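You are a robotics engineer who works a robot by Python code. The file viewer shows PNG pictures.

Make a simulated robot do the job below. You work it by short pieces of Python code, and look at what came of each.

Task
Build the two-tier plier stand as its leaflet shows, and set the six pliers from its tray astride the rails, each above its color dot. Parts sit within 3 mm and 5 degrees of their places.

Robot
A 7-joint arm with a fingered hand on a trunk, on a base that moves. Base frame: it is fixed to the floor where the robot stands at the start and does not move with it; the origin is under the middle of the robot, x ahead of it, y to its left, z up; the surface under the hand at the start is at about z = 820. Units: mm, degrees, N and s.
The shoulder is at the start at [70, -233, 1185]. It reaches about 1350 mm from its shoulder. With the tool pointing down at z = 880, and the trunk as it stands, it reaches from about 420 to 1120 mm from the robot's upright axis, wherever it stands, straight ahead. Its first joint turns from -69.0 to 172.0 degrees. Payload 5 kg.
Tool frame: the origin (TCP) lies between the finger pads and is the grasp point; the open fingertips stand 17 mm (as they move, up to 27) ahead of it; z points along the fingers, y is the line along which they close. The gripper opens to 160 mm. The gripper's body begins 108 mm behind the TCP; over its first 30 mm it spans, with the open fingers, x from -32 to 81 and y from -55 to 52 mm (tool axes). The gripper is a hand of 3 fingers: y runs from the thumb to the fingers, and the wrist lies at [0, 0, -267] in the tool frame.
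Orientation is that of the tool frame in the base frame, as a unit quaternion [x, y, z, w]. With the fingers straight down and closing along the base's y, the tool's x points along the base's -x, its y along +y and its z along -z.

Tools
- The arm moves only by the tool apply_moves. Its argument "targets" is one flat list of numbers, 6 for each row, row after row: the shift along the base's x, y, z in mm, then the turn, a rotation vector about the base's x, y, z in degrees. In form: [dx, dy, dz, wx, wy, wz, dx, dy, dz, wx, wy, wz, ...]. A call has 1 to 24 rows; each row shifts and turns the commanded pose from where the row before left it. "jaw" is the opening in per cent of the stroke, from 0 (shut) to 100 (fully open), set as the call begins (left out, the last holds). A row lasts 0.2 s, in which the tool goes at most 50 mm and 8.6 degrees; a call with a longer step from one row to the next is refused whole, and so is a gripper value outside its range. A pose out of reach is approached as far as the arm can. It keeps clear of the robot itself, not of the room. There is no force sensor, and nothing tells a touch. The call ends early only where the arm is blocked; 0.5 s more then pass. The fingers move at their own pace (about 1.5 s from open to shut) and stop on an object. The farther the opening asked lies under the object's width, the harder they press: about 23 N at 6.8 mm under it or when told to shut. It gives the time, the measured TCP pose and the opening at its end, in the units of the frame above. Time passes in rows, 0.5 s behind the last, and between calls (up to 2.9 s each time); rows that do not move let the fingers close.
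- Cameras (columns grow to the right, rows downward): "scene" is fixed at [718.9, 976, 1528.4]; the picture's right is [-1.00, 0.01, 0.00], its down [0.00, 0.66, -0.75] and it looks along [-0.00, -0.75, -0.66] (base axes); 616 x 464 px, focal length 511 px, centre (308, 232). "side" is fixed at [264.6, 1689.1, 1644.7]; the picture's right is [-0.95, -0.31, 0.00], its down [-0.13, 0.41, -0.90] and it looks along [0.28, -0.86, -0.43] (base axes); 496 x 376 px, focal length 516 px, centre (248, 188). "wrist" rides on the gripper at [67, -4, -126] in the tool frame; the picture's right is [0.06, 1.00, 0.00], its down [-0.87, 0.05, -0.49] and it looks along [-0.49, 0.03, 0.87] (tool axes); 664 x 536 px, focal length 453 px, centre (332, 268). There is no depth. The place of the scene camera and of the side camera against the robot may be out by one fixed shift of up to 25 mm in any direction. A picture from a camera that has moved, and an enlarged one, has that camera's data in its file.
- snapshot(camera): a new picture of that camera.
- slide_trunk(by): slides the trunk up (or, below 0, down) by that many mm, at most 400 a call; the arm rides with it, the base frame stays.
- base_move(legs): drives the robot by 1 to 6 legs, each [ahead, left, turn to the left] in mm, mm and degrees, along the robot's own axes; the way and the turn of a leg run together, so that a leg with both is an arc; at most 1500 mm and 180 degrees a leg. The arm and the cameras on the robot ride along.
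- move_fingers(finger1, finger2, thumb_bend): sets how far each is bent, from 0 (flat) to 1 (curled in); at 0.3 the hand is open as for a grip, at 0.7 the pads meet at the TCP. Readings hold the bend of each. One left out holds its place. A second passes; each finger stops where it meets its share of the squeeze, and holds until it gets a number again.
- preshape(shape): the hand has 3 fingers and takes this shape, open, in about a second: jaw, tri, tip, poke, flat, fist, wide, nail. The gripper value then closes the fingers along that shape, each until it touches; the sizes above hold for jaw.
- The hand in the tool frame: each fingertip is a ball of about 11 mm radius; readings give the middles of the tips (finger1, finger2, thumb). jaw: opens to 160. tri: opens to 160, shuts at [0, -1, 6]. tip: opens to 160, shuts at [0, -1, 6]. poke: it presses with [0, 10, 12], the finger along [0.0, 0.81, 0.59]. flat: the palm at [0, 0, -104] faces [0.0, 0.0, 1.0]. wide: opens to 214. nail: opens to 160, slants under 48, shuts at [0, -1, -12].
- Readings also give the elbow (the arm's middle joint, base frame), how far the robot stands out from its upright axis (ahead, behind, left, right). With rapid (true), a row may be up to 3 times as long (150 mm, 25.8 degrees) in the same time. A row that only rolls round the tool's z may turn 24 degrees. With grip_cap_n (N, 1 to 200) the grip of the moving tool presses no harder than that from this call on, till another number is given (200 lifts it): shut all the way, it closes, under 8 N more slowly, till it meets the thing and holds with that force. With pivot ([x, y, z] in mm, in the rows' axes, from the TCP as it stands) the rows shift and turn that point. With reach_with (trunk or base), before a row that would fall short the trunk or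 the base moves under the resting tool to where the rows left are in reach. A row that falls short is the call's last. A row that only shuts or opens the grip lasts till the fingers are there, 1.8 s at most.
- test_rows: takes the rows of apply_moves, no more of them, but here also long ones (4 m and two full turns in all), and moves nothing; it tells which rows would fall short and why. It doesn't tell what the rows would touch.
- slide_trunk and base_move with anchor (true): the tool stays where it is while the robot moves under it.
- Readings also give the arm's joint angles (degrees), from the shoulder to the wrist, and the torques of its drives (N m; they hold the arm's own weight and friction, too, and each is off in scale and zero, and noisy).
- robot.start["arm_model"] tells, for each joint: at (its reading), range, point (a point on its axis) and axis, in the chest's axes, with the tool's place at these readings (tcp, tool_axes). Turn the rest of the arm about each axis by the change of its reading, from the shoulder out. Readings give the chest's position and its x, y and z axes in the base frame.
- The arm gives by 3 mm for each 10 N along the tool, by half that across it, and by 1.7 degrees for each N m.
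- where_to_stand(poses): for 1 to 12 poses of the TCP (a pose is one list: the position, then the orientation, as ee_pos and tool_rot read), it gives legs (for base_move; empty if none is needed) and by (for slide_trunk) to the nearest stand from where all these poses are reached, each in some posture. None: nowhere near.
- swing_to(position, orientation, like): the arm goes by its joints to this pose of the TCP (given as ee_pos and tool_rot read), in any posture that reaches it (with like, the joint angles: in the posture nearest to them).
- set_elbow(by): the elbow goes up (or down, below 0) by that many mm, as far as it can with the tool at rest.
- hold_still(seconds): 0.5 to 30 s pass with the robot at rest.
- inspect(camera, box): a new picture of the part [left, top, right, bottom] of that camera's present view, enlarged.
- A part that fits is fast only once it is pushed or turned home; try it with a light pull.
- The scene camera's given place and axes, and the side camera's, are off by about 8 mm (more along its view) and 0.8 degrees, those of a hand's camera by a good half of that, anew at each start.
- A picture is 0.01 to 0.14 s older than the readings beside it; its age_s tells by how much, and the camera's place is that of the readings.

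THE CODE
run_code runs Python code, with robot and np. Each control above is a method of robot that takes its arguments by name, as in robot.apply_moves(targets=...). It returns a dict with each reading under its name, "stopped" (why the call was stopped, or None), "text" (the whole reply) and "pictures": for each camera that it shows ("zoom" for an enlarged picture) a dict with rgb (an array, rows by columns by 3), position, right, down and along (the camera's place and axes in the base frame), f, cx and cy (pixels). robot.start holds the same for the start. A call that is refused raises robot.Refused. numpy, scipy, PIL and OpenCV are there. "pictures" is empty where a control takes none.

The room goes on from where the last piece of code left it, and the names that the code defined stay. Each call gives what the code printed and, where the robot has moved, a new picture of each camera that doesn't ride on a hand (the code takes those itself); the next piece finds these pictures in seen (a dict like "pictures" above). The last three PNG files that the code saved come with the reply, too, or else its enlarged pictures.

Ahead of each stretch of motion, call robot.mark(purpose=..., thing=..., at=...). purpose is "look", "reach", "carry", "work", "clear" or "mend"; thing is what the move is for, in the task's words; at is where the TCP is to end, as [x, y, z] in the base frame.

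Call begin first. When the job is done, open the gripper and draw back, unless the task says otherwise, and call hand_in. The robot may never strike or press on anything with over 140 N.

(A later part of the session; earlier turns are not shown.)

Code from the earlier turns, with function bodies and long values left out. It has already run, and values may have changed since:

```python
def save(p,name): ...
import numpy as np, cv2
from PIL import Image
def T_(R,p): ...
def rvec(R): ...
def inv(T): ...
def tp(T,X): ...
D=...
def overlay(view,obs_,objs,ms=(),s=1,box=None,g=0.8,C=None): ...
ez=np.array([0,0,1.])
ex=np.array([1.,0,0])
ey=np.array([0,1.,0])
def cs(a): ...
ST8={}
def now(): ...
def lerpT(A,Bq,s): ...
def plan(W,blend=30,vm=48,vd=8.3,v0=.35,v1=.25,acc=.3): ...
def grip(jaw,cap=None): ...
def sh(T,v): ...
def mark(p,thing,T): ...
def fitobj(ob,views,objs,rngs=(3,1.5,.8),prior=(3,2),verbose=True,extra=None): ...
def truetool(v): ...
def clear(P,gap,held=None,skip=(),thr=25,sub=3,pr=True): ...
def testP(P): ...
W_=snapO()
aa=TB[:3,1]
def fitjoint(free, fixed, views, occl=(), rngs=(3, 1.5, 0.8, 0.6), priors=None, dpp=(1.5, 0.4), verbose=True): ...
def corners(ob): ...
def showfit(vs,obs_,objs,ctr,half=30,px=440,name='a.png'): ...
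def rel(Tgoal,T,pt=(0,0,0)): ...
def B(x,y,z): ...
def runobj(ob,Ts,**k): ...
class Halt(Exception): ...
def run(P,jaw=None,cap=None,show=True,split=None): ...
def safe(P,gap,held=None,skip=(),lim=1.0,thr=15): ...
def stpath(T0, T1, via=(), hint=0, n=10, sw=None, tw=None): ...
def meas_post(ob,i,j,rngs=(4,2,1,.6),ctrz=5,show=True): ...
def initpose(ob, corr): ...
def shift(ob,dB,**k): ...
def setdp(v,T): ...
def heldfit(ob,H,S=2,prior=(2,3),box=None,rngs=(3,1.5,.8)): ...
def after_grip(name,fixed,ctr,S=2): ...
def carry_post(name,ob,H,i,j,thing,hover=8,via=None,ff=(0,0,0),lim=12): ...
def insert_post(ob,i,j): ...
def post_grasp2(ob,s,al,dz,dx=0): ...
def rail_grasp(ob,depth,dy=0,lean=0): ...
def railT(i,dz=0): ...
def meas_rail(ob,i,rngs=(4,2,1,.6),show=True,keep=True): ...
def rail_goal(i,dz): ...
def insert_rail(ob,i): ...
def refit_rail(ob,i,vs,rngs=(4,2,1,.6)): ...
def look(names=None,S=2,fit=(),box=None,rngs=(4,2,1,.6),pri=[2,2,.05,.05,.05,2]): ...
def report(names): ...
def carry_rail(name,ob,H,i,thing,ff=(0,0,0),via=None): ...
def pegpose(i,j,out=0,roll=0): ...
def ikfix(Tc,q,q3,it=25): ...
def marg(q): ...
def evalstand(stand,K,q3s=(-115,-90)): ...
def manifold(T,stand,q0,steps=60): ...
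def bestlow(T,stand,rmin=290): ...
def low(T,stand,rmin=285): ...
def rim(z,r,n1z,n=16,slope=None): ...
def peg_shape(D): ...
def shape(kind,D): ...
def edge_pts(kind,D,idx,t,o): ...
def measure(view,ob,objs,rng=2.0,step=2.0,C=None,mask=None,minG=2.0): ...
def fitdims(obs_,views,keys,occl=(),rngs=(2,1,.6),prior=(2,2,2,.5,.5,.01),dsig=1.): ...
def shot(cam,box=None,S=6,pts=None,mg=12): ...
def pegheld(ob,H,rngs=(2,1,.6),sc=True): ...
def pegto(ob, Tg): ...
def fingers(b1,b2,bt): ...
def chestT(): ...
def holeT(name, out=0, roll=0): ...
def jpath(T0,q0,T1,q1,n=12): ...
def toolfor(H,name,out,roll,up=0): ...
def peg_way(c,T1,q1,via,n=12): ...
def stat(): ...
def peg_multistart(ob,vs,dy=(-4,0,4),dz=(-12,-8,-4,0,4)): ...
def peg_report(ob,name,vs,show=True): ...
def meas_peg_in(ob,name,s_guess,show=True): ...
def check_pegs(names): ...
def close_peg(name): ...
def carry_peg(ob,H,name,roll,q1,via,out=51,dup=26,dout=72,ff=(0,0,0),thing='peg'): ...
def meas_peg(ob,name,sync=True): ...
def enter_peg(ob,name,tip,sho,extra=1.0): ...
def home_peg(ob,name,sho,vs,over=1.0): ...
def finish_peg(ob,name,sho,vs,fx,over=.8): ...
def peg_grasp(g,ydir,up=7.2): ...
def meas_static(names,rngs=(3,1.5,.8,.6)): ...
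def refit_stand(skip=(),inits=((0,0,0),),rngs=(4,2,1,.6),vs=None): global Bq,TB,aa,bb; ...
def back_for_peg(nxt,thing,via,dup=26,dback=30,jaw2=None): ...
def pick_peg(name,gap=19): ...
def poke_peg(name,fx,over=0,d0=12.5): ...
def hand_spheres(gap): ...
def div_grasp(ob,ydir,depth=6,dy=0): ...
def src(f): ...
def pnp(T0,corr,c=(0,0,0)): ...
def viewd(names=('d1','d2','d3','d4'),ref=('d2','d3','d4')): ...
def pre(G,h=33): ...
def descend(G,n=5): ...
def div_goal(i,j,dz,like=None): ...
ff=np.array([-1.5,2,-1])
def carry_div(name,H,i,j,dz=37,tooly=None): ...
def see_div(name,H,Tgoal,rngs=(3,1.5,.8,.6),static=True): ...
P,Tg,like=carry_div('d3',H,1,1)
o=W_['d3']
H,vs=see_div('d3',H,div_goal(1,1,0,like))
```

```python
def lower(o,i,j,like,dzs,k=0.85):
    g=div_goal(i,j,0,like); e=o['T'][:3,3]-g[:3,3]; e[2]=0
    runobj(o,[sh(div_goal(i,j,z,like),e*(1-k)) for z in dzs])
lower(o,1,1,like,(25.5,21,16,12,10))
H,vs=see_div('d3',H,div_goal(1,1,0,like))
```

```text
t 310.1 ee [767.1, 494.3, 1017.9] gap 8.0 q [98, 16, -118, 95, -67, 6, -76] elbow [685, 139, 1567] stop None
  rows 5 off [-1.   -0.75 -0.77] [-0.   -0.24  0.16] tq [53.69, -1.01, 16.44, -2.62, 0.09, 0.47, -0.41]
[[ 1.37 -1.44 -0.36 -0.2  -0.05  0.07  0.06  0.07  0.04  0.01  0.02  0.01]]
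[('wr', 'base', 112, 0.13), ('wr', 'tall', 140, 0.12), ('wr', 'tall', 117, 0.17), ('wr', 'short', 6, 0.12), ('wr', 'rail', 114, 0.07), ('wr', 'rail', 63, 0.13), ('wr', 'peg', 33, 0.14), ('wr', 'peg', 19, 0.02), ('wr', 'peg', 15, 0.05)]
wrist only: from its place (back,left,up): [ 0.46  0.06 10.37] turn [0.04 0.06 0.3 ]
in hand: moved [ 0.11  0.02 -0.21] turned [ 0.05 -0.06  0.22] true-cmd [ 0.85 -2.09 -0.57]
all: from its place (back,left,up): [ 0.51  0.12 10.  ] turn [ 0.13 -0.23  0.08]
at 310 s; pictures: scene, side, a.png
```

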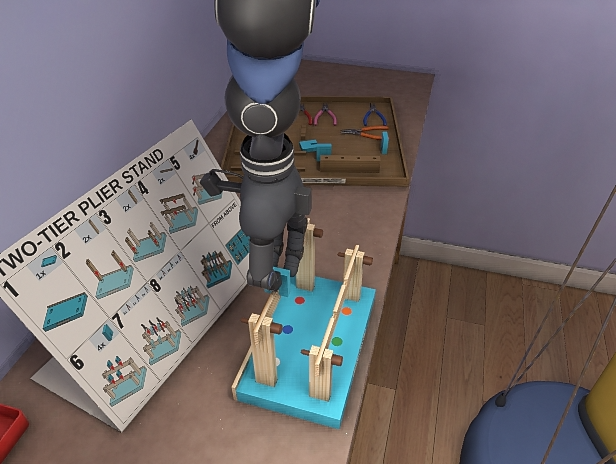

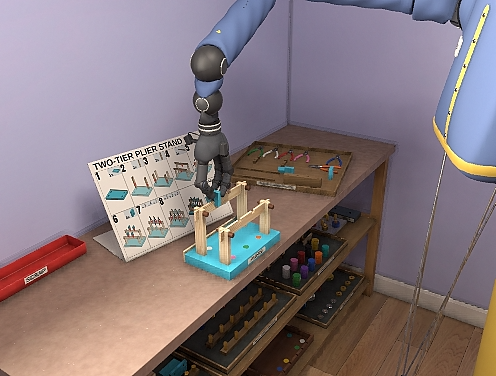

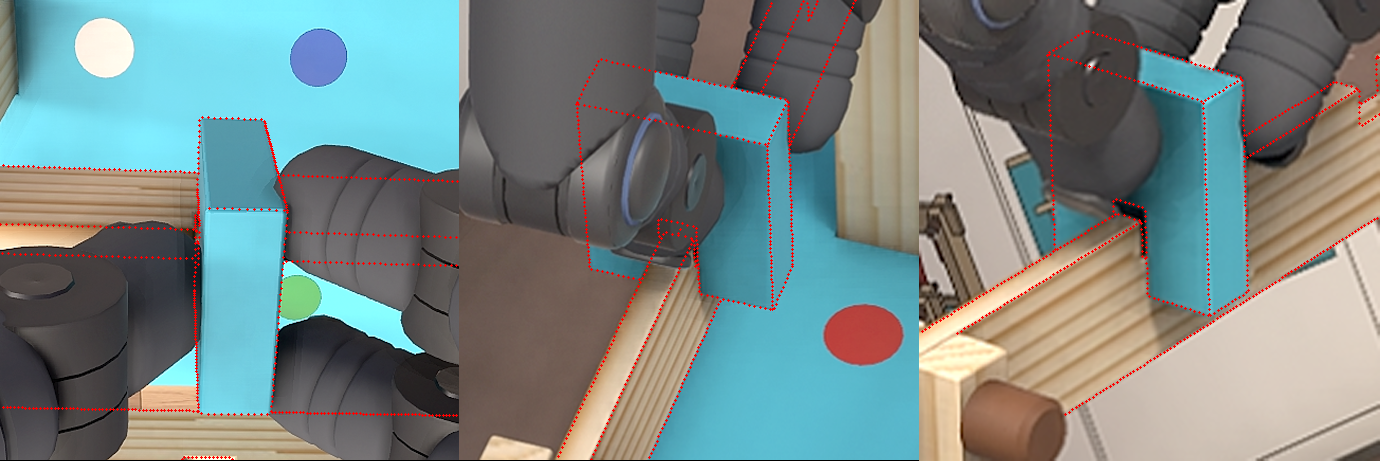

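```python
lower(o,1,1,like,(7.5,5),k=.7)
H,vs=see_div('d3',H,div_goal(1,1,0,like))
e=o['T'][:3,3]-div_goal(1,1,0,like)[:3,3]
assert e[2]<6.3, e
mark('clear','divider',sh(ST8['cmd'],[0,0,60]))
grip(13)
o['T']=div_goal(1,1,0.5,like)
def check_div(name,i,j):
    o=W_[name]; v=shot('wrist',S=2); fx=[W_[k] for k in W_ if W_[k]['kind'] and k!=name and W_[k]['T'][1,3]>200]
    pts=np.concatenate([corners(o),corners(W_['R1']),corners(W_['R2'])]); vs=[v,shot('scene',pts=pts),shot('side',pts=pts)]
    fitjoint([],fx,[v],occl=[o],rngs=(4,2,1,.6),dpp=(1.5,.3),verbose=False)
    fitjoint([o],fx,vs,rngs=(3,1.5,.8,.6),dpp=(1.5,.3),priors=[[2,2,3,3,3,3]],verbose=False)
    rel(div_goal(i,j,0,o['T'][:3,1]),o['T'],[0,0,20])
    showfit(vs,[o]+[W_[k] for k in('R1','R2')],list(W_.values()),tp(o['T'],[0,0,20]),half=42,px=460,name='b.png'); return vs
vs=check_div('d3',1,1)
```

```text
t 310.8 ee [767.3, 494.8, 1013.0] gap 8.0 q [98, 16, -118, 95, -67, 6, -76] elbow [685, 142, 1561] stop None
  rows 2 off [-0.62 -0.31 -0.67] [ 0.   -0.03  0.21] tq [53.37, -4.42, 17.03, -1.67, -0.14, 0.42, -0.14]
[[ 0.23 -1.21  0.87 -0.19 -0.43 -0.01  0.06  0.07  0.04  0.01  0.02  0.01]]
[('wr', 'base', 116, 0.13), ('wr', 'tall', 139, 0.12), ('wr', 'tall', 106, 0.19), ('wr', 'short', 9, 0.15), ('wr', 'rail', 109, 0.08), ('wr', 'rail', 68, 0.14), ('wr', 'peg', 30, 0.13), ('wr', 'peg', 19, 0.03), ('wr', 'peg', 19, 0.06)]
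wrist only: from its place (back,left,up): [0.11 0.19 5.69] turn [-0.09  0.24  0.42]
in hand: moved [ 0.16 -0.03 -0.08] turned [ 0.    0.19 -0.06] true-cmd [ 0.84 -1.95 -0.14]
all: from its place (back,left,up): [0.33 0.26 5.5 ] turn [ 0.08 -0.18  0.17]
t 312.3 ee [767.6, 494.9, 1013.2] gap 23.0 q [98, 16, -118, 95, -67, 6, -76] elbow [684, 139, 1562] stop None
  tips [[15.2, 21.9, 5.7], [-15.0, 20.6, 5.8], [0.4, -23.1, 3.5]] [0.65, 0.65, 0.64]
from its place (back,left,up): [-0.07  3.08  0.61] turn [-0.09 -0.03  0.25]
at 312 s; pictures: scene, side, a.png, b.png
```

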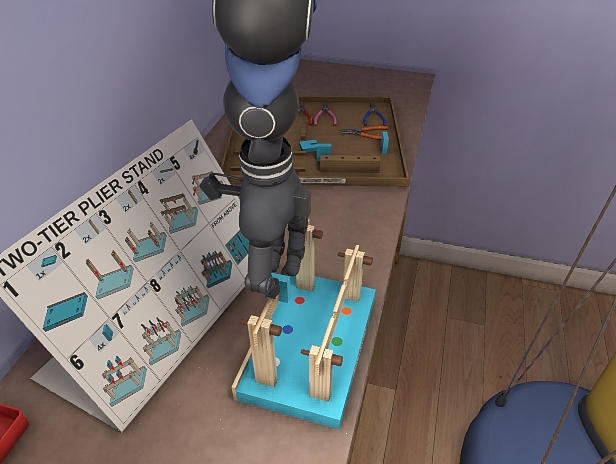

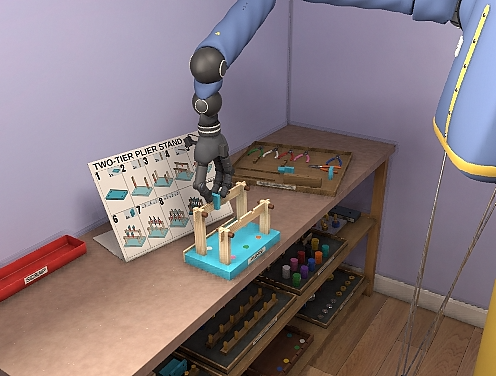

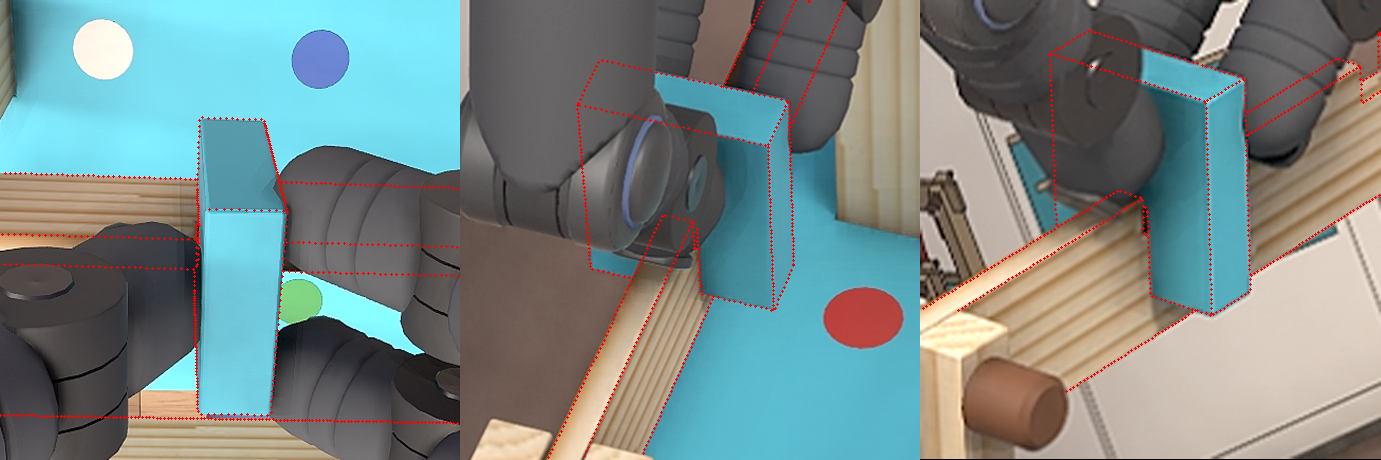

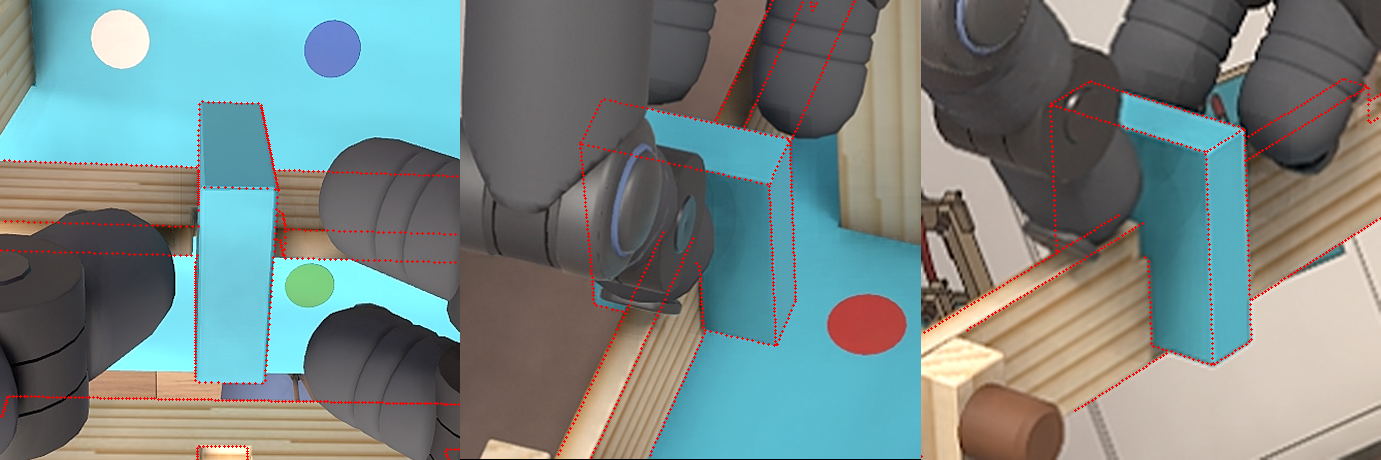

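```python
keep={k:W_[k]['T'].copy() for k in W_}
names=['A','C','B','Dp','R1','R2']
vs=meas_static(names,rngs=(4,2,1,.6)); report(names)
print('base moved',tp(inv(keep['base']),W_['base']['T'][:3,3]),rvec(W_['base']['T'][:3,:3]@keep['base'][:3,:3].T))
for k in names: print(k,end=' '); rel(keep[k],W_[k]['T'],W_[k]['ctr'])
rel(div_goal(1,1,0,like),W_['d3']['T'],[0,0,20])
showfit(vs,[W_[k] for k in names+['base','d3']],list(W_.values()),B(0,0,80),half=170,px=700,name='a.png')
```

```text
[[-0.01  0.02 -0.   -0.    0.   -0.01  0.03  0.04  0.02  0.01  0.01  0.02]]
[('sc', 'base', 352, 0.06), ('si', 'base', 336, 0.07)]
A from its place (back,left,up): [-0.02  3.37 -0.12] turn [-1.26  0.06  0.19]
C from its place (back,left,up): [0.05 3.4  0.05] turn [-1.58 -0.02  0.39]
B from its place (back,left,up): [-0.17 -0.1  -0.13] turn [0.21 0.06 0.01]
Dp from its place (back,left,up): [-0.18  0.19  0.12] turn [-0.05  0.08 -0.03]
R1 from its place (back,left,up): [-0.16  3.51  0.69] turn [ 0.02 -0.03  0.15]
R2 from its place (back,left,up): [-0.07 -0.32  0.45] turn [-0.01 -0.26 -0.07]
base moved [-0.01  0.01 -0.  ] [-0.    0.   -0.01]
A from its place (back,left,up): [-0.01 -0.11 -0.18] turn [-1.25  0.08  0.05]
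C from its place (back,left,up): [-0.14  0.02  0.02] turn [-1.24  0.13  0.06]
B from its place (back,left,up): [-0.01  0.03 -0.01] turn [0.03 0.01 0.01]
Dp from its place (back,left,up): [-0.07  0.07 -0.11] turn [ 0.09  0.1  -0.06]
R1 from its place (back,left,up): [0.14 3.28 0.23] turn [0.06 0.08 0.02]
R2 from its place (back,left,up): [ 0.08 -0.79 -0.02] turn [ 0.02 -0.02  0.08]
from its place (back,left,up): [-0.18 -0.21  0.35] turn [-0.09 -0.03  0.23]
at 312 s; pictures: a.png
```

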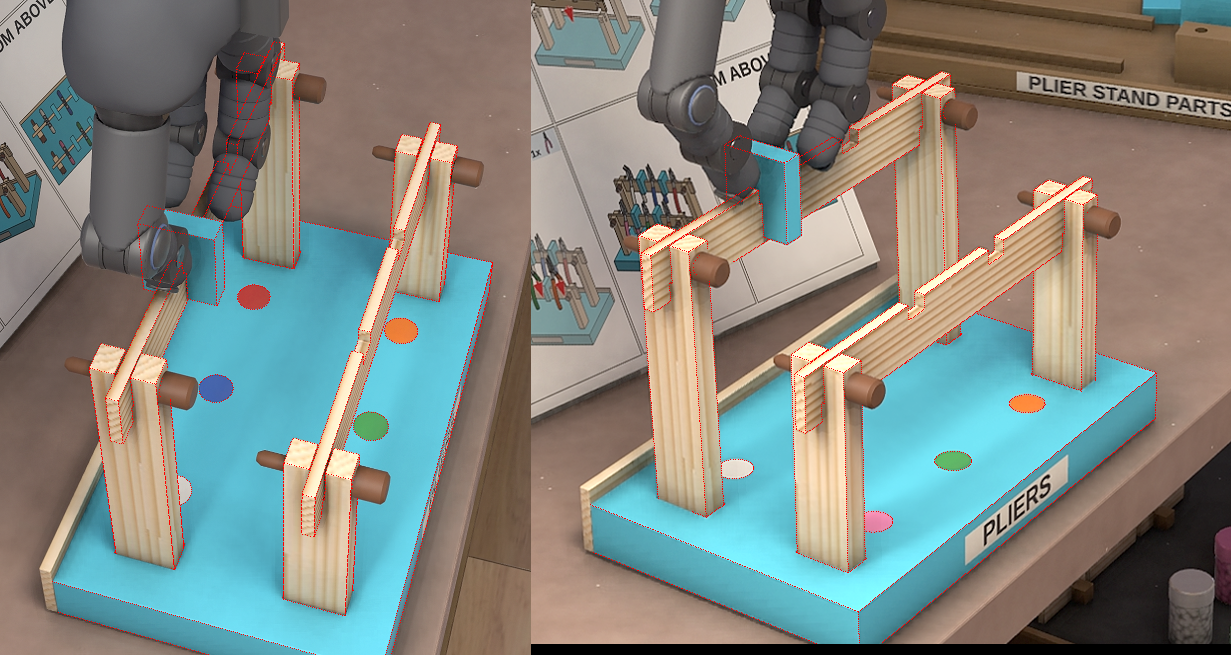

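```python
for k in names: W_[k]['T']=keep[k].copy()
W_['d3']['T']=div_goal(1,1,0,like)
def back_to_tray(G,h=33,first=None,up=60,jaw=None):
    c=ST8['cmd']; P0=[c]+(first or []); c=P0[-1]
    W=[c,sh(c,[0,0,up]),T_(lerpT(c,G,.45)[:3,:3],[*(c[:2,3]*.55+G[:2,3]*.45),max(c[2,3]+up,1075)]),pre(G,h+75),pre(G,h)]
    return P0+plan(W,blend=35,v0=.25,v1=.12,acc=.2)[1:]
G4=div_grasp(W_['d4'],-ex,depth=5.5); c=ST8['cmd']
P=back_to_tray(G4,first=[sh(c,-aa*1.6),sh(c,-aa*3.0),sh(c,-aa*3.1+ez*2)])
print(len(P)); safe(P[4:],22,lim=1.0,skip=('R1',))
mark('reach','divider',G4)
run(P)
v=look(names=['d1','d2','d4'],S=2)
print('err (tool frame)',tp(inv(G4),ST8['cmd'][:3,3]),rvec(ST8['cmd'][:3,:3]@G4[:3,:3].T),ST8['r']['fingertips'])
vs=meas_static(names+['d3'],rngs=(4,2,1,.6)); report(names); rel(div_goal(1,1,0,like),W_['d3']['T'],[0,0,20])
showfit(vs,[W_[k] for k in names+['base','d3']],list(W_.values()),B(0,0,80),half=170,px=700,name='a.png')
Image.fromarray(overlay(v,[W_[k] for k in ['d1','d2','d4']],list(W_.values()))).save('b.png')
```

```text
25
clear 20 {'d3': (7.9, 0.0, [0, -23, 5])}
every row is in reach
t 317.5 ee [534.4, -125.5, 901.6] gap 21.1 q [98, 88, -132, 120, -60, -17, -52] elbow [273, -380, 1480] stop None
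  rows 24 off [-0.72 -0.14 -1.35] [-0.32  0.    0.31] tq [15.09, -7.97, 14.68, 3.83, 0.16, 0.48, -0.23]
[[ 0.4  -0.33  0.75  0.31  0.06 -0.04  0.2   0.34  0.26  0.1   0.06  0.03]]
[('wr', 'div', 47, 0.09), ('wr', 'div', 71, 0.05)]
true-cmd [-0.75 -0.04 -1.1 ] [-0.11 -0.14  0.27]
err (tool frame) [  0.05   0.75 -31.9 ] [-0.11 -0.14  0.27] [[15.2, 21.9, 5.7], [-15.0, 20.6, 5.8], [0.7, -21.4, 5.6]]
[[-0.   -0.   -0.   -0.    0.   -0.    0.03  0.04  0.02  0.01  0.01  0.02]]
[('sc', 'base', 355, 0.06), ('si', 'base', 336, 0.07)]
A from its place (back,left,up): [-0.22 -0.1   0.1 ] turn [-0.02 -0.05  0.21]
C from its place (back,left,up): [-0.21 -0.09  0.15] turn [-0.38 -0.16  0.46]
B from its place (back,left,up): [-0.17 -0.11 -0.13] turn [0.21 0.06 0.01]
Dp from its place (back,left,up): [-0.19  0.23  0.17] turn [-0.06  0.06 -0.02]
R1 from its place (back,left,up): [-0.31 -0.01  0.49] turn [-0.03 -0.15  0.11]
R2 from its place (back,left,up): [-0.07 -0.24  0.46] turn [-0.   -0.25 -0.07]
from its place (back,left,up): [-0.2  -0.42  0.1 ] turn [-0.16 -0.14  0.32]
at 318 s; pictures: scene, side, a.png, b.png
```

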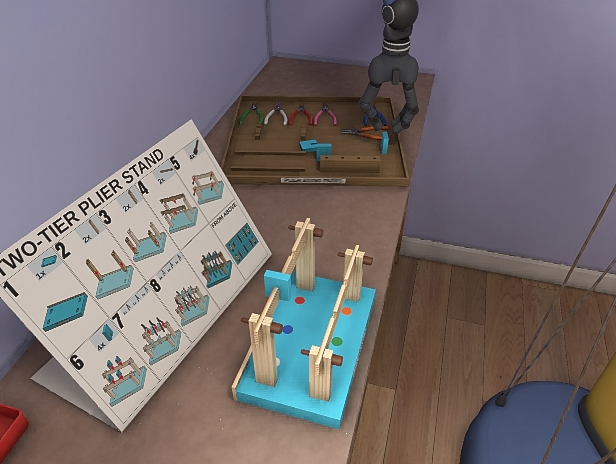

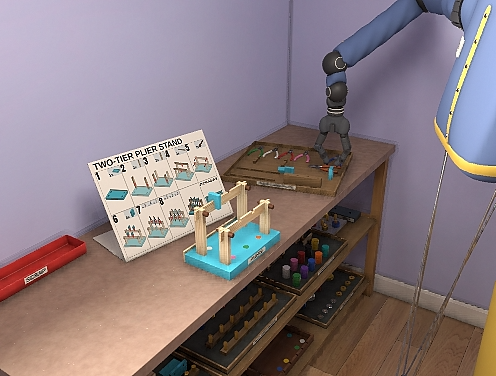

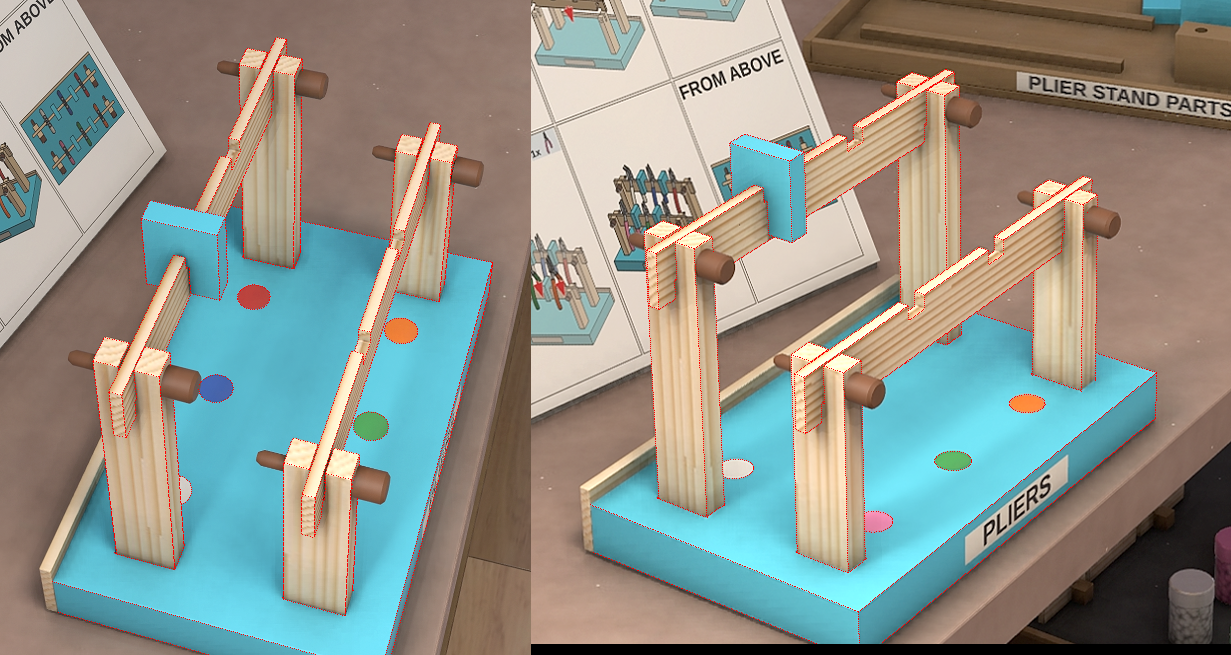

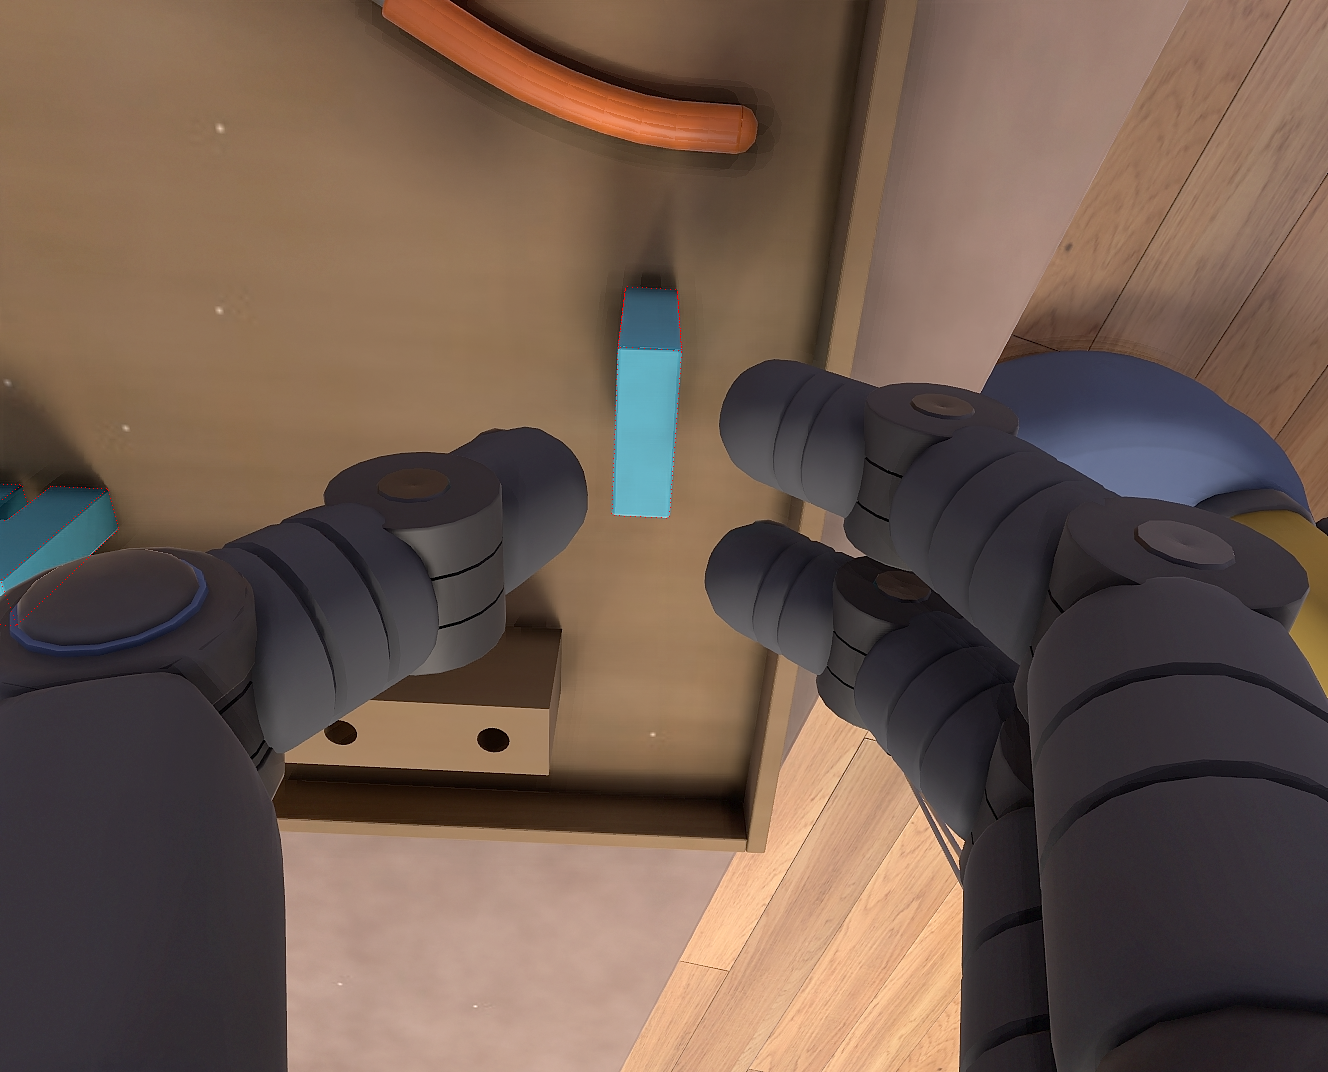

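```python
def pick_div(name,G):
    run(descend(G))
    assert np.linalg.norm(now()[:3,3]-G[:3,3])<3.5 and abs(ST8['r']['fingertips'][2][2]-5)<1.8
    grip(2,cap=10); assert 6<ST8['r']['finger_gap']<12
    o=W_[name]; H0=inv(ST8['cmd'])@o['T']; H,v=heldfit(o,H0,prior=(2,1))
    save(v,'c.png')
    assert np.abs(tp(H,o['ctr'])-tp(H0,o['ctr'])).max()<3
    return T_(H0[:3,:3],H[:3,3]*.5+H0[:3,3]*.5)
G4=div_grasp(W_['d4'],-ex,depth=4.5)
H=pick_div('d4',G4); print(H.round(2))
ff=np.array([-.8,1.5,0])
P,Tg,like=carry_div('d4',H,-1,1,dz=35); run(P)
H,vs=see_div('d4',H,div_goal(-1,1,0,like)); print(ST8['r']['fingertips'],H[:3,3])
```

```text
t 319.0 ee [535.1, -124.8, 871.9] gap 21.1 q [95, 86, -133, 118, -56, -17, -52] elbow [290, -373, 1479] stop None
  rows 5 off [-0.02  0.56  0.95] [-0.24  0.08 -0.18] tq [17.66, -6.28, 14.06, 2.54, 0.09, 0.2, -0.29]
t 320.1 ee [535.2, -124.9, 872.0] gap 10.3 q [95, 86, -133, 118, -56, -17, -52] elbow [288, -376, 1477] stop None
  tips [[15.0, 15.4, 5.3], [-15.7, 15.0, 6.1], [-0.3, -14.8, 4.0]] [0.68, 0.68, 0.68]
fit [-0.24  0.4   0.11 -0.27 -1.36  0.51] sd [0.04 0.12 0.24 0.16 0.1  0.14] [('wrist', 50, 0.07)]
in hand: moved [-0.39  0.25 -0.11] turned [ 1.36  0.25 -0.51]
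[[-1.    0.   -0.   -0.15]
 [ 0.    1.   -0.   -0.63]
 [ 0.   -0.   -1.   44.41]
 [ 0.    0.    0.    1.  ]]
clear 19 {'held-R2': (9.3, 19.0)}
every row is in reach
t 324.9 ee [689.3, 515.9, 1009.5] gap 10.1 q [96, 17, -113, 105, -68, 0, -67] elbow [686, 126, 1535] stop None
  rows 21 off [ 1.25 -0.62  0.34] [-0.32  0.16 -0.3 ] tq [52.07, -0.9, 16.82, -1.4, 0.14, 0.4, -0.37]
[[ 1.24 -0.55 -0.97 -0.04 -0.11 -0.05  0.05  0.05  0.03  0.01  0.01  0.01]]
[('wr', 'div', 11, 0.09), ('wr', 'base', 125, 0.1), ('wr', 'tall', 37, 0.06), ('wr', 'tall', 20, 0.1), ('wr', 'short', 122, 0.11), ('wr', 'short', 122, 0.24), ('wr', 'rail', 148, 0.04), ('wr', 'peg', 25, 0.08), ('wr', 'peg', 39, 0.12), ('wr', 'peg', 37, 0.15)]
wrist only: from its place (back,left,up): [ 1.81  0.46 35.58] turn [1.21 0.18 0.24]
in hand: moved [ 0.26 -0.23 -0.3 ] turned [ 1.62  0.11 -0.26] true-cmd [ 2.08 -1.88 -0.16]
all: from its place (back,left,up): [ 1.64  0.69 35.14] turn [ 1.43 -0.13 -0.18]
[[15.0, 15.4, 5.3], [-15.7, 15.0, 6.1], [-0.3, -14.8, 4.0]] [ 0.15 -1.48 44.1 ]
at 325 s; pictures: scene, side, c.png, a.png
```

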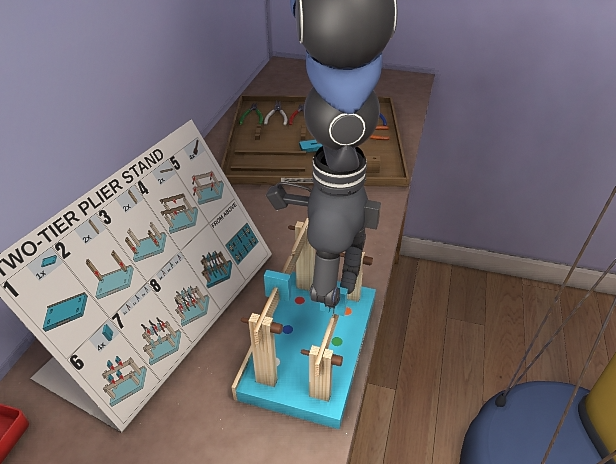

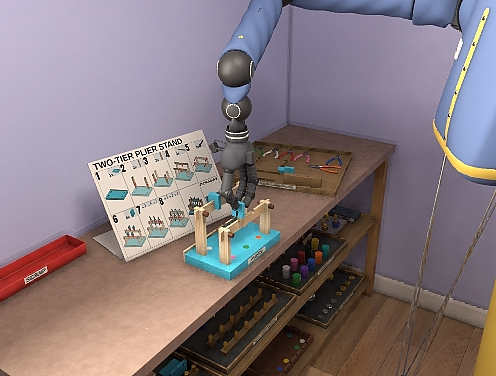

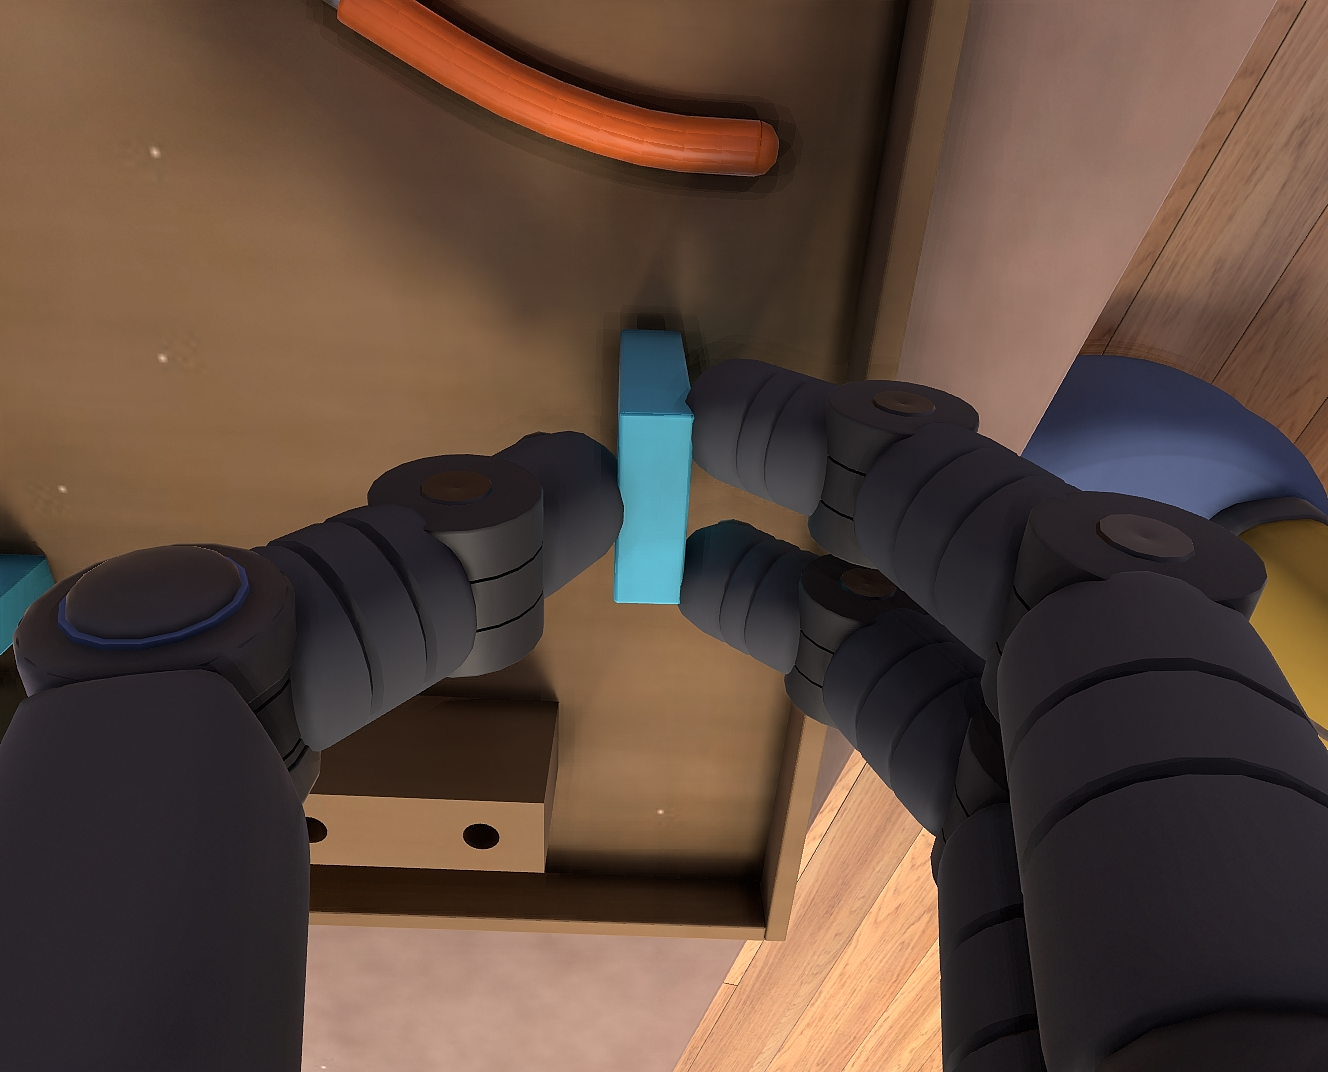

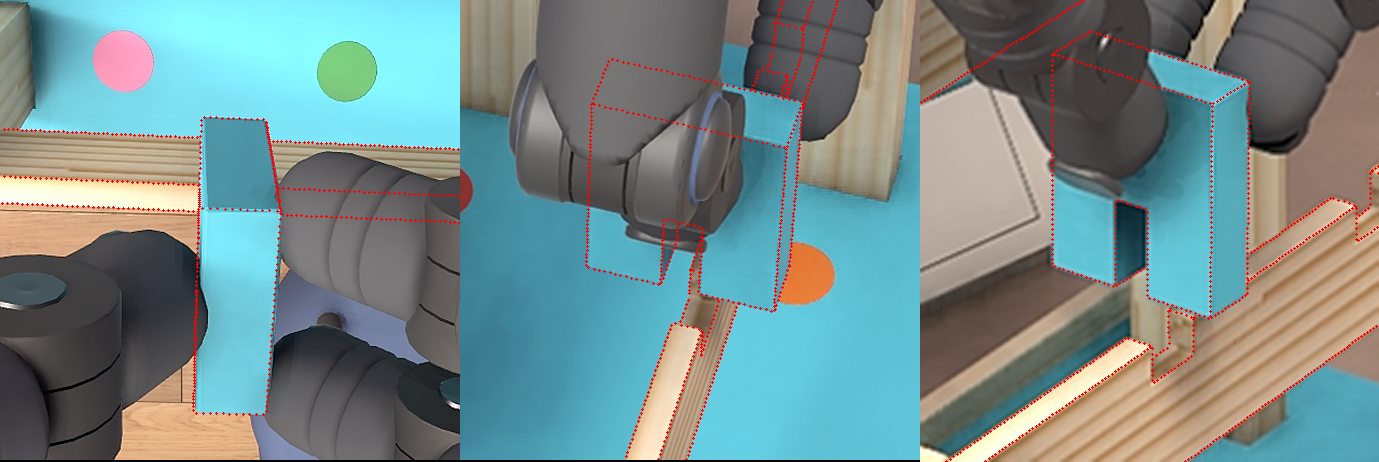

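```python
def errB(o,i,j,like):
    return W_['base']['T'][:3,:3].T@(o['T'][:3,3]-div_goal(i,j,0,like)[:3,3])
def seat_div(name,H,i,j,like,zrel=4):
    o=W_[name]; g0=div_goal(i,j,0,like)
    runobj(o,[lerpT(o['T'],div_goal(i,j,27.5,like),s) for s in(.45,.85,1)])
    H,vs=see_div(name,H,g0); e=errB(o,i,j,like)
    if np.abs(e[:2]).max()>1.6: raise Halt('off at rail top')
    lower(o,i,j,like,(26,21.5,16,12,10)); H,vs=see_div(name,H,g0); e=errB(o,i,j,like)
    if e[2]>11.5 or abs(e[1])>1.5: raise Halt('not astride')
    lower(o,i,j,like,(8.5,6,zrel),k=.75); H,vs=see_div(name,H,g0); e=errB(o,i,j,like)
    if e[2]>zrel+1.5: raise Halt('not in notch')
    return H
H=seat_div('d4',H,-1,1,like)
mark('clear','divider',sh(ST8['cmd'],[0,0,60]))
grip(12.5); W_['d4']['T']=div_goal(-1,1,.5,like); vs=check_div('d4',-1,1)
```

```text
t 325.9 ee [686.0, 516.9, 1001.8] gap 10.1 q [95, 16, -114, 104, -69, 0, -67] elbow [689, 134, 1531] stop None
  rows 3 off [-0.68 -0.45  0.29] [-0.24 -0.19 -0.14] tq [50.99, -0.87, 17.53, -2.98, -0.07, 0.52, -0.34]
[[ 1.02 -2.37  0.23  0.05 -0.03 -0.21  0.05  0.05  0.03  0.01  0.01  0.01]]
[('wr', 'div', 10, 0.1), ('wr', 'base', 128, 0.09), ('wr', 'tall', 30, 0.06), ('wr', 'tall', 19, 0.11), ('wr', 'short', 123, 0.1), ('wr', 'short', 122, 0.23), ('wr', 'rail', 143, 0.04), ('wr', 'peg', 25, 0.09), ('wr', 'peg', 41, 0.12), ('wr', 'peg', 34, 0.12)]
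wrist only: from its place (back,left,up): [ 0.59 -0.42 27.93] turn [0.6  0.12 0.11]
in hand: moved [-0.01  0.09  0.09] turned [ 0.54 -0.12  0.36] true-cmd [ 2.25 -2.61 -0.04]
all: from its place (back,left,up): [ 0.42 -0.37 27.52] turn [ 0.76 -0.04 -0.09]
t 327.5 ee [687.5, 517.1, 983.5] gap 10.4 q [94, 16, -115, 103, -68, 0, -68] elbow [693, 143, 1524] stop None
  rows 5 off [ 0.89 -1.2  -0.48] [-0.07 -0.25 -0.11] tq [52.1, -2.65, 14.83, 0.18, 0.06, 0.45, -0.44]
[[ 1.04 -1.47  0.7  -0.04 -0.11 -0.01  0.05  0.05  0.03  0.01  0.01  0.01]]
[('wr', 'div', 10, 0.11), ('wr', 'base', 128, 0.1), ('wr', 'tall', 26, 0.09), ('wr', 'tall', 16, 0.07), ('wr', 'short', 122, 0.09), ('wr', 'short', 101, 0.26), ('wr', 'rail', 114, 0.04), ('wr', 'peg', 24, 0.11), ('wr', 'peg', 32, 0.11), ('wr', 'peg', 19, 0.06)]
wrist only: from its place (back,left,up): [ 0.12 -0.06 11.01] turn [-0.84  0.55  0.  ]
in hand: moved [-0.11  0.03 -0.06] turned [-0.78 -0.5   0.23] true-cmd [ 2.53 -2.31  0.53]
all: from its place (back,left,up): [ 0.1   0.15 10.6 ] turn [-0.56  0.3  -0.26]
t 328.4 ee [687.3, 518.3, 977.3] gap 10.4 q [94, 15, -115, 102, -68, -1, -68] elbow [687, 146, 1522] stop None
  rows 3 off [ 1.14  0.45 -0.07] [-0.51  0.31 -0.37] tq [51.41, -3.99, 16.26, -1.16, 0.16, 0.35, -0.12]
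[[ 0.93 -2.13  1.69  0.02 -0.06 -0.15  0.05  0.05  0.03  0.01  0.01  0.01]]
[('wr', 'div', 10, 0.05), ('wr', 'base', 125, 0.11), ('wr', 'tall', 20, 0.2), ('wr', 'tall', 15, 0.08), ('wr', 'short', 121, 0.1), ('wr', 'short', 90, 0.27), ('wr', 'rail', 105, 0.08), ('wr', 'peg', 24, 0.12), ('wr', 'peg', 29, 0.12), ('wr', 'peg', 18, 0.07)]
wrist only: from its place (back,left,up): [-0.17 -0.49  4.77] turn [-0.82  0.56 -0.06]
in hand: moved [-0.08 -0.    0.13] turned [0.05 0.01 0.12] true-cmd [ 2.55 -2.2   0.82]
all: from its place (back,left,up): [-0.31 -0.29  4.16] turn [-0.52  0.31 -0.39]
t 329.7 ee [687.5, 518.2, 977.4] gap 19.6 q [94, 16, -115, 102, -68, -1, -68] elbow [687, 146, 1522] stop None
  tips [[15.0, 20.5, 5.5], [-15.1, 20.0, 5.8], [0.4, -22.0, 5.2]] [0.65, 0.65, 0.65]
from its place (back,left,up): [-0.28 -0.17  0.17] turn [-0.29 -0.03 -0.88]
at 330 s; pictures: scene, side, a.png, b.png
```

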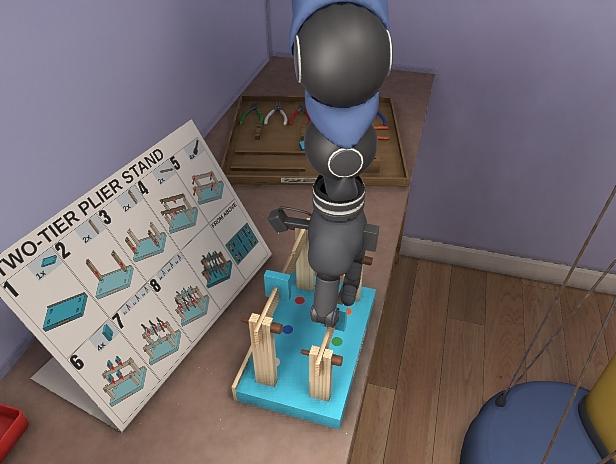

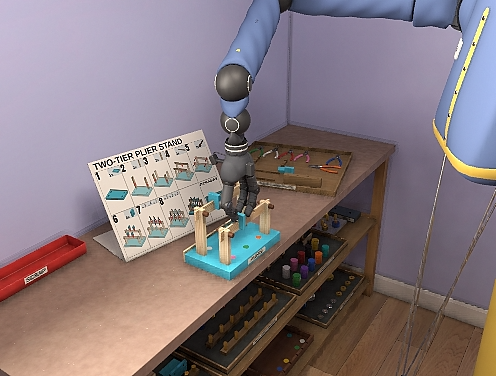

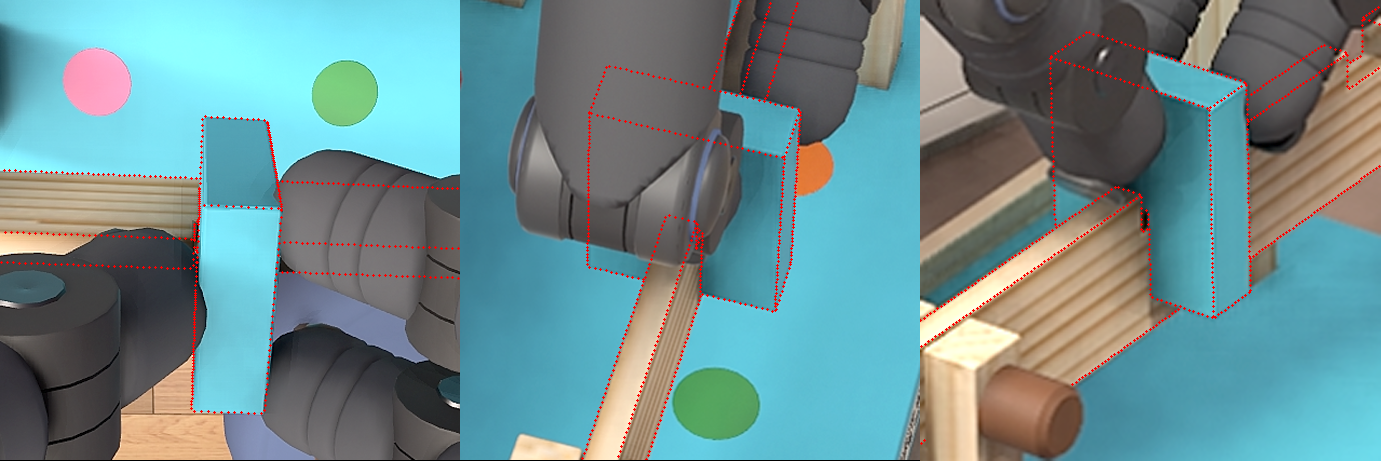

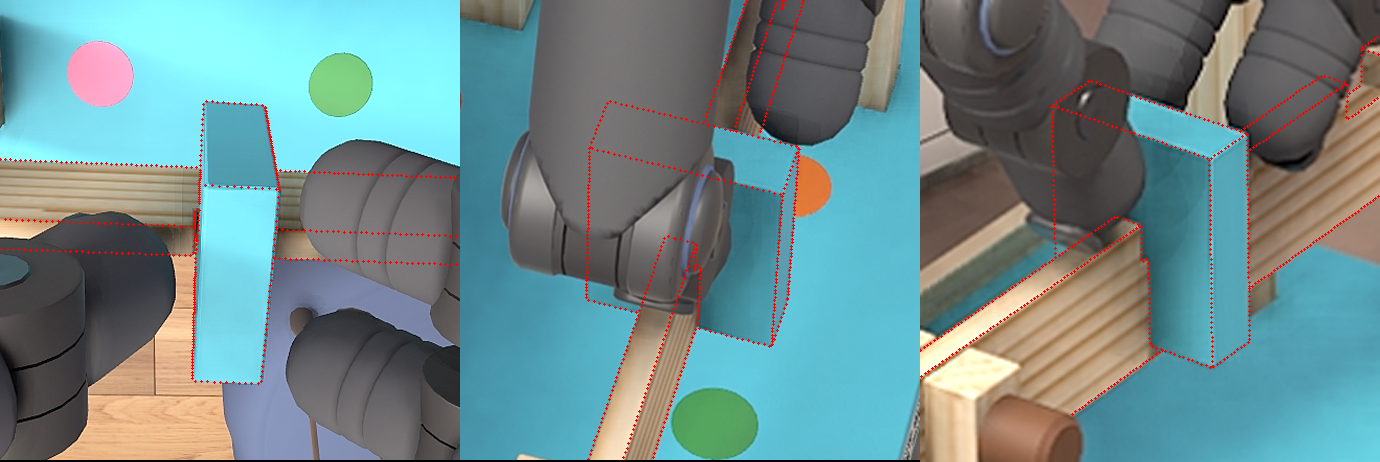

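```python
W_['d4']['T']=div_goal(-1,1,0,like)
G2=div_grasp(W_['d2'],-ey,depth=4.5,dy=1.0); c=ST8['cmd']
print(W_['holder']['boxes'],W_['holder']['T'].round(2))
P=back_to_tray(sh(G2,[-2.3,2.3,-.6]),h=31)
print(len(P)); safe(P,20,lim=1.0,skip=('R2',)); testP(P+descend(G2)[1:]); clear([pre(G2),G2],16)
mark('reach','divider',G2)
run(P[:4]+P[4:]) 
v=look(names=['d1','d2'],S=2)
print('err (tool frame)',tp(inv(G2),ST8['cmd'][:3,3]),rvec(ST8['cmd'][:3,:3]@G2[:3,:3].T),ST8['r']['fingertips'])
Image.fromarray(overlay(v,[W_[k] for k in ['d1','d2']],list(W_.values()))).save('b.png')
```

```text
[([-70.5, -11, 0], [70.5, 11, 33.2])] [[  1.     0.02   0.   627.5 ]
 [ -0.02   1.    -0.   -38.2 ]
 [ -0.     0.     1.   826.5 ]
 [  0.     0.     0.     1.  ]]
21
clear 20 {'d4': (2.8, 0.0, [15, 21, 6])}
every row is in reach
every row is in reach
clear 1 {'d2': (1.6, 1.0, [0, -20, 5]), 'holder': (1.4, 1.0, [4, -29, 13]), 'd1': (20.1, 1.0, [19, 22, 20]), 'tray': (23.5, 1.0, [11, 22, 20])}
t 334.1 ee [686.8, -79.9, 901.5] gap 19.2 q [93, 73, -124, 107, -60, -8, -137] elbow [411, -320, 1484] stop None
  rows 20 off [ 0.32 -0.26  0.17] [-0.11  0.12 -0.44] tq [30.49, -4.75, 16.4, 0.83, 0.37, 0.54, -0.12]
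[[-0.86 -0.37  1.19 -0.3  -0.09  0.11  0.49  0.26  0.16  0.07  0.14  0.05]]
[('wr', 'div', 128, 0.08), ('wr', 'div', 71, 0.07)]
true-cmd [0.44 0.04 0.11] [-0.12  0.01 -0.38]
err (tool frame) [ -1.88  -2.33 -30.51] [-0.12  0.01 -0.38] [[15.0, 20.5, 5.5], [-15.1, 20.0, 5.8], [0.4, -22.0, 5.2]]
at 334 s; pictures: scene, side, b.png
```

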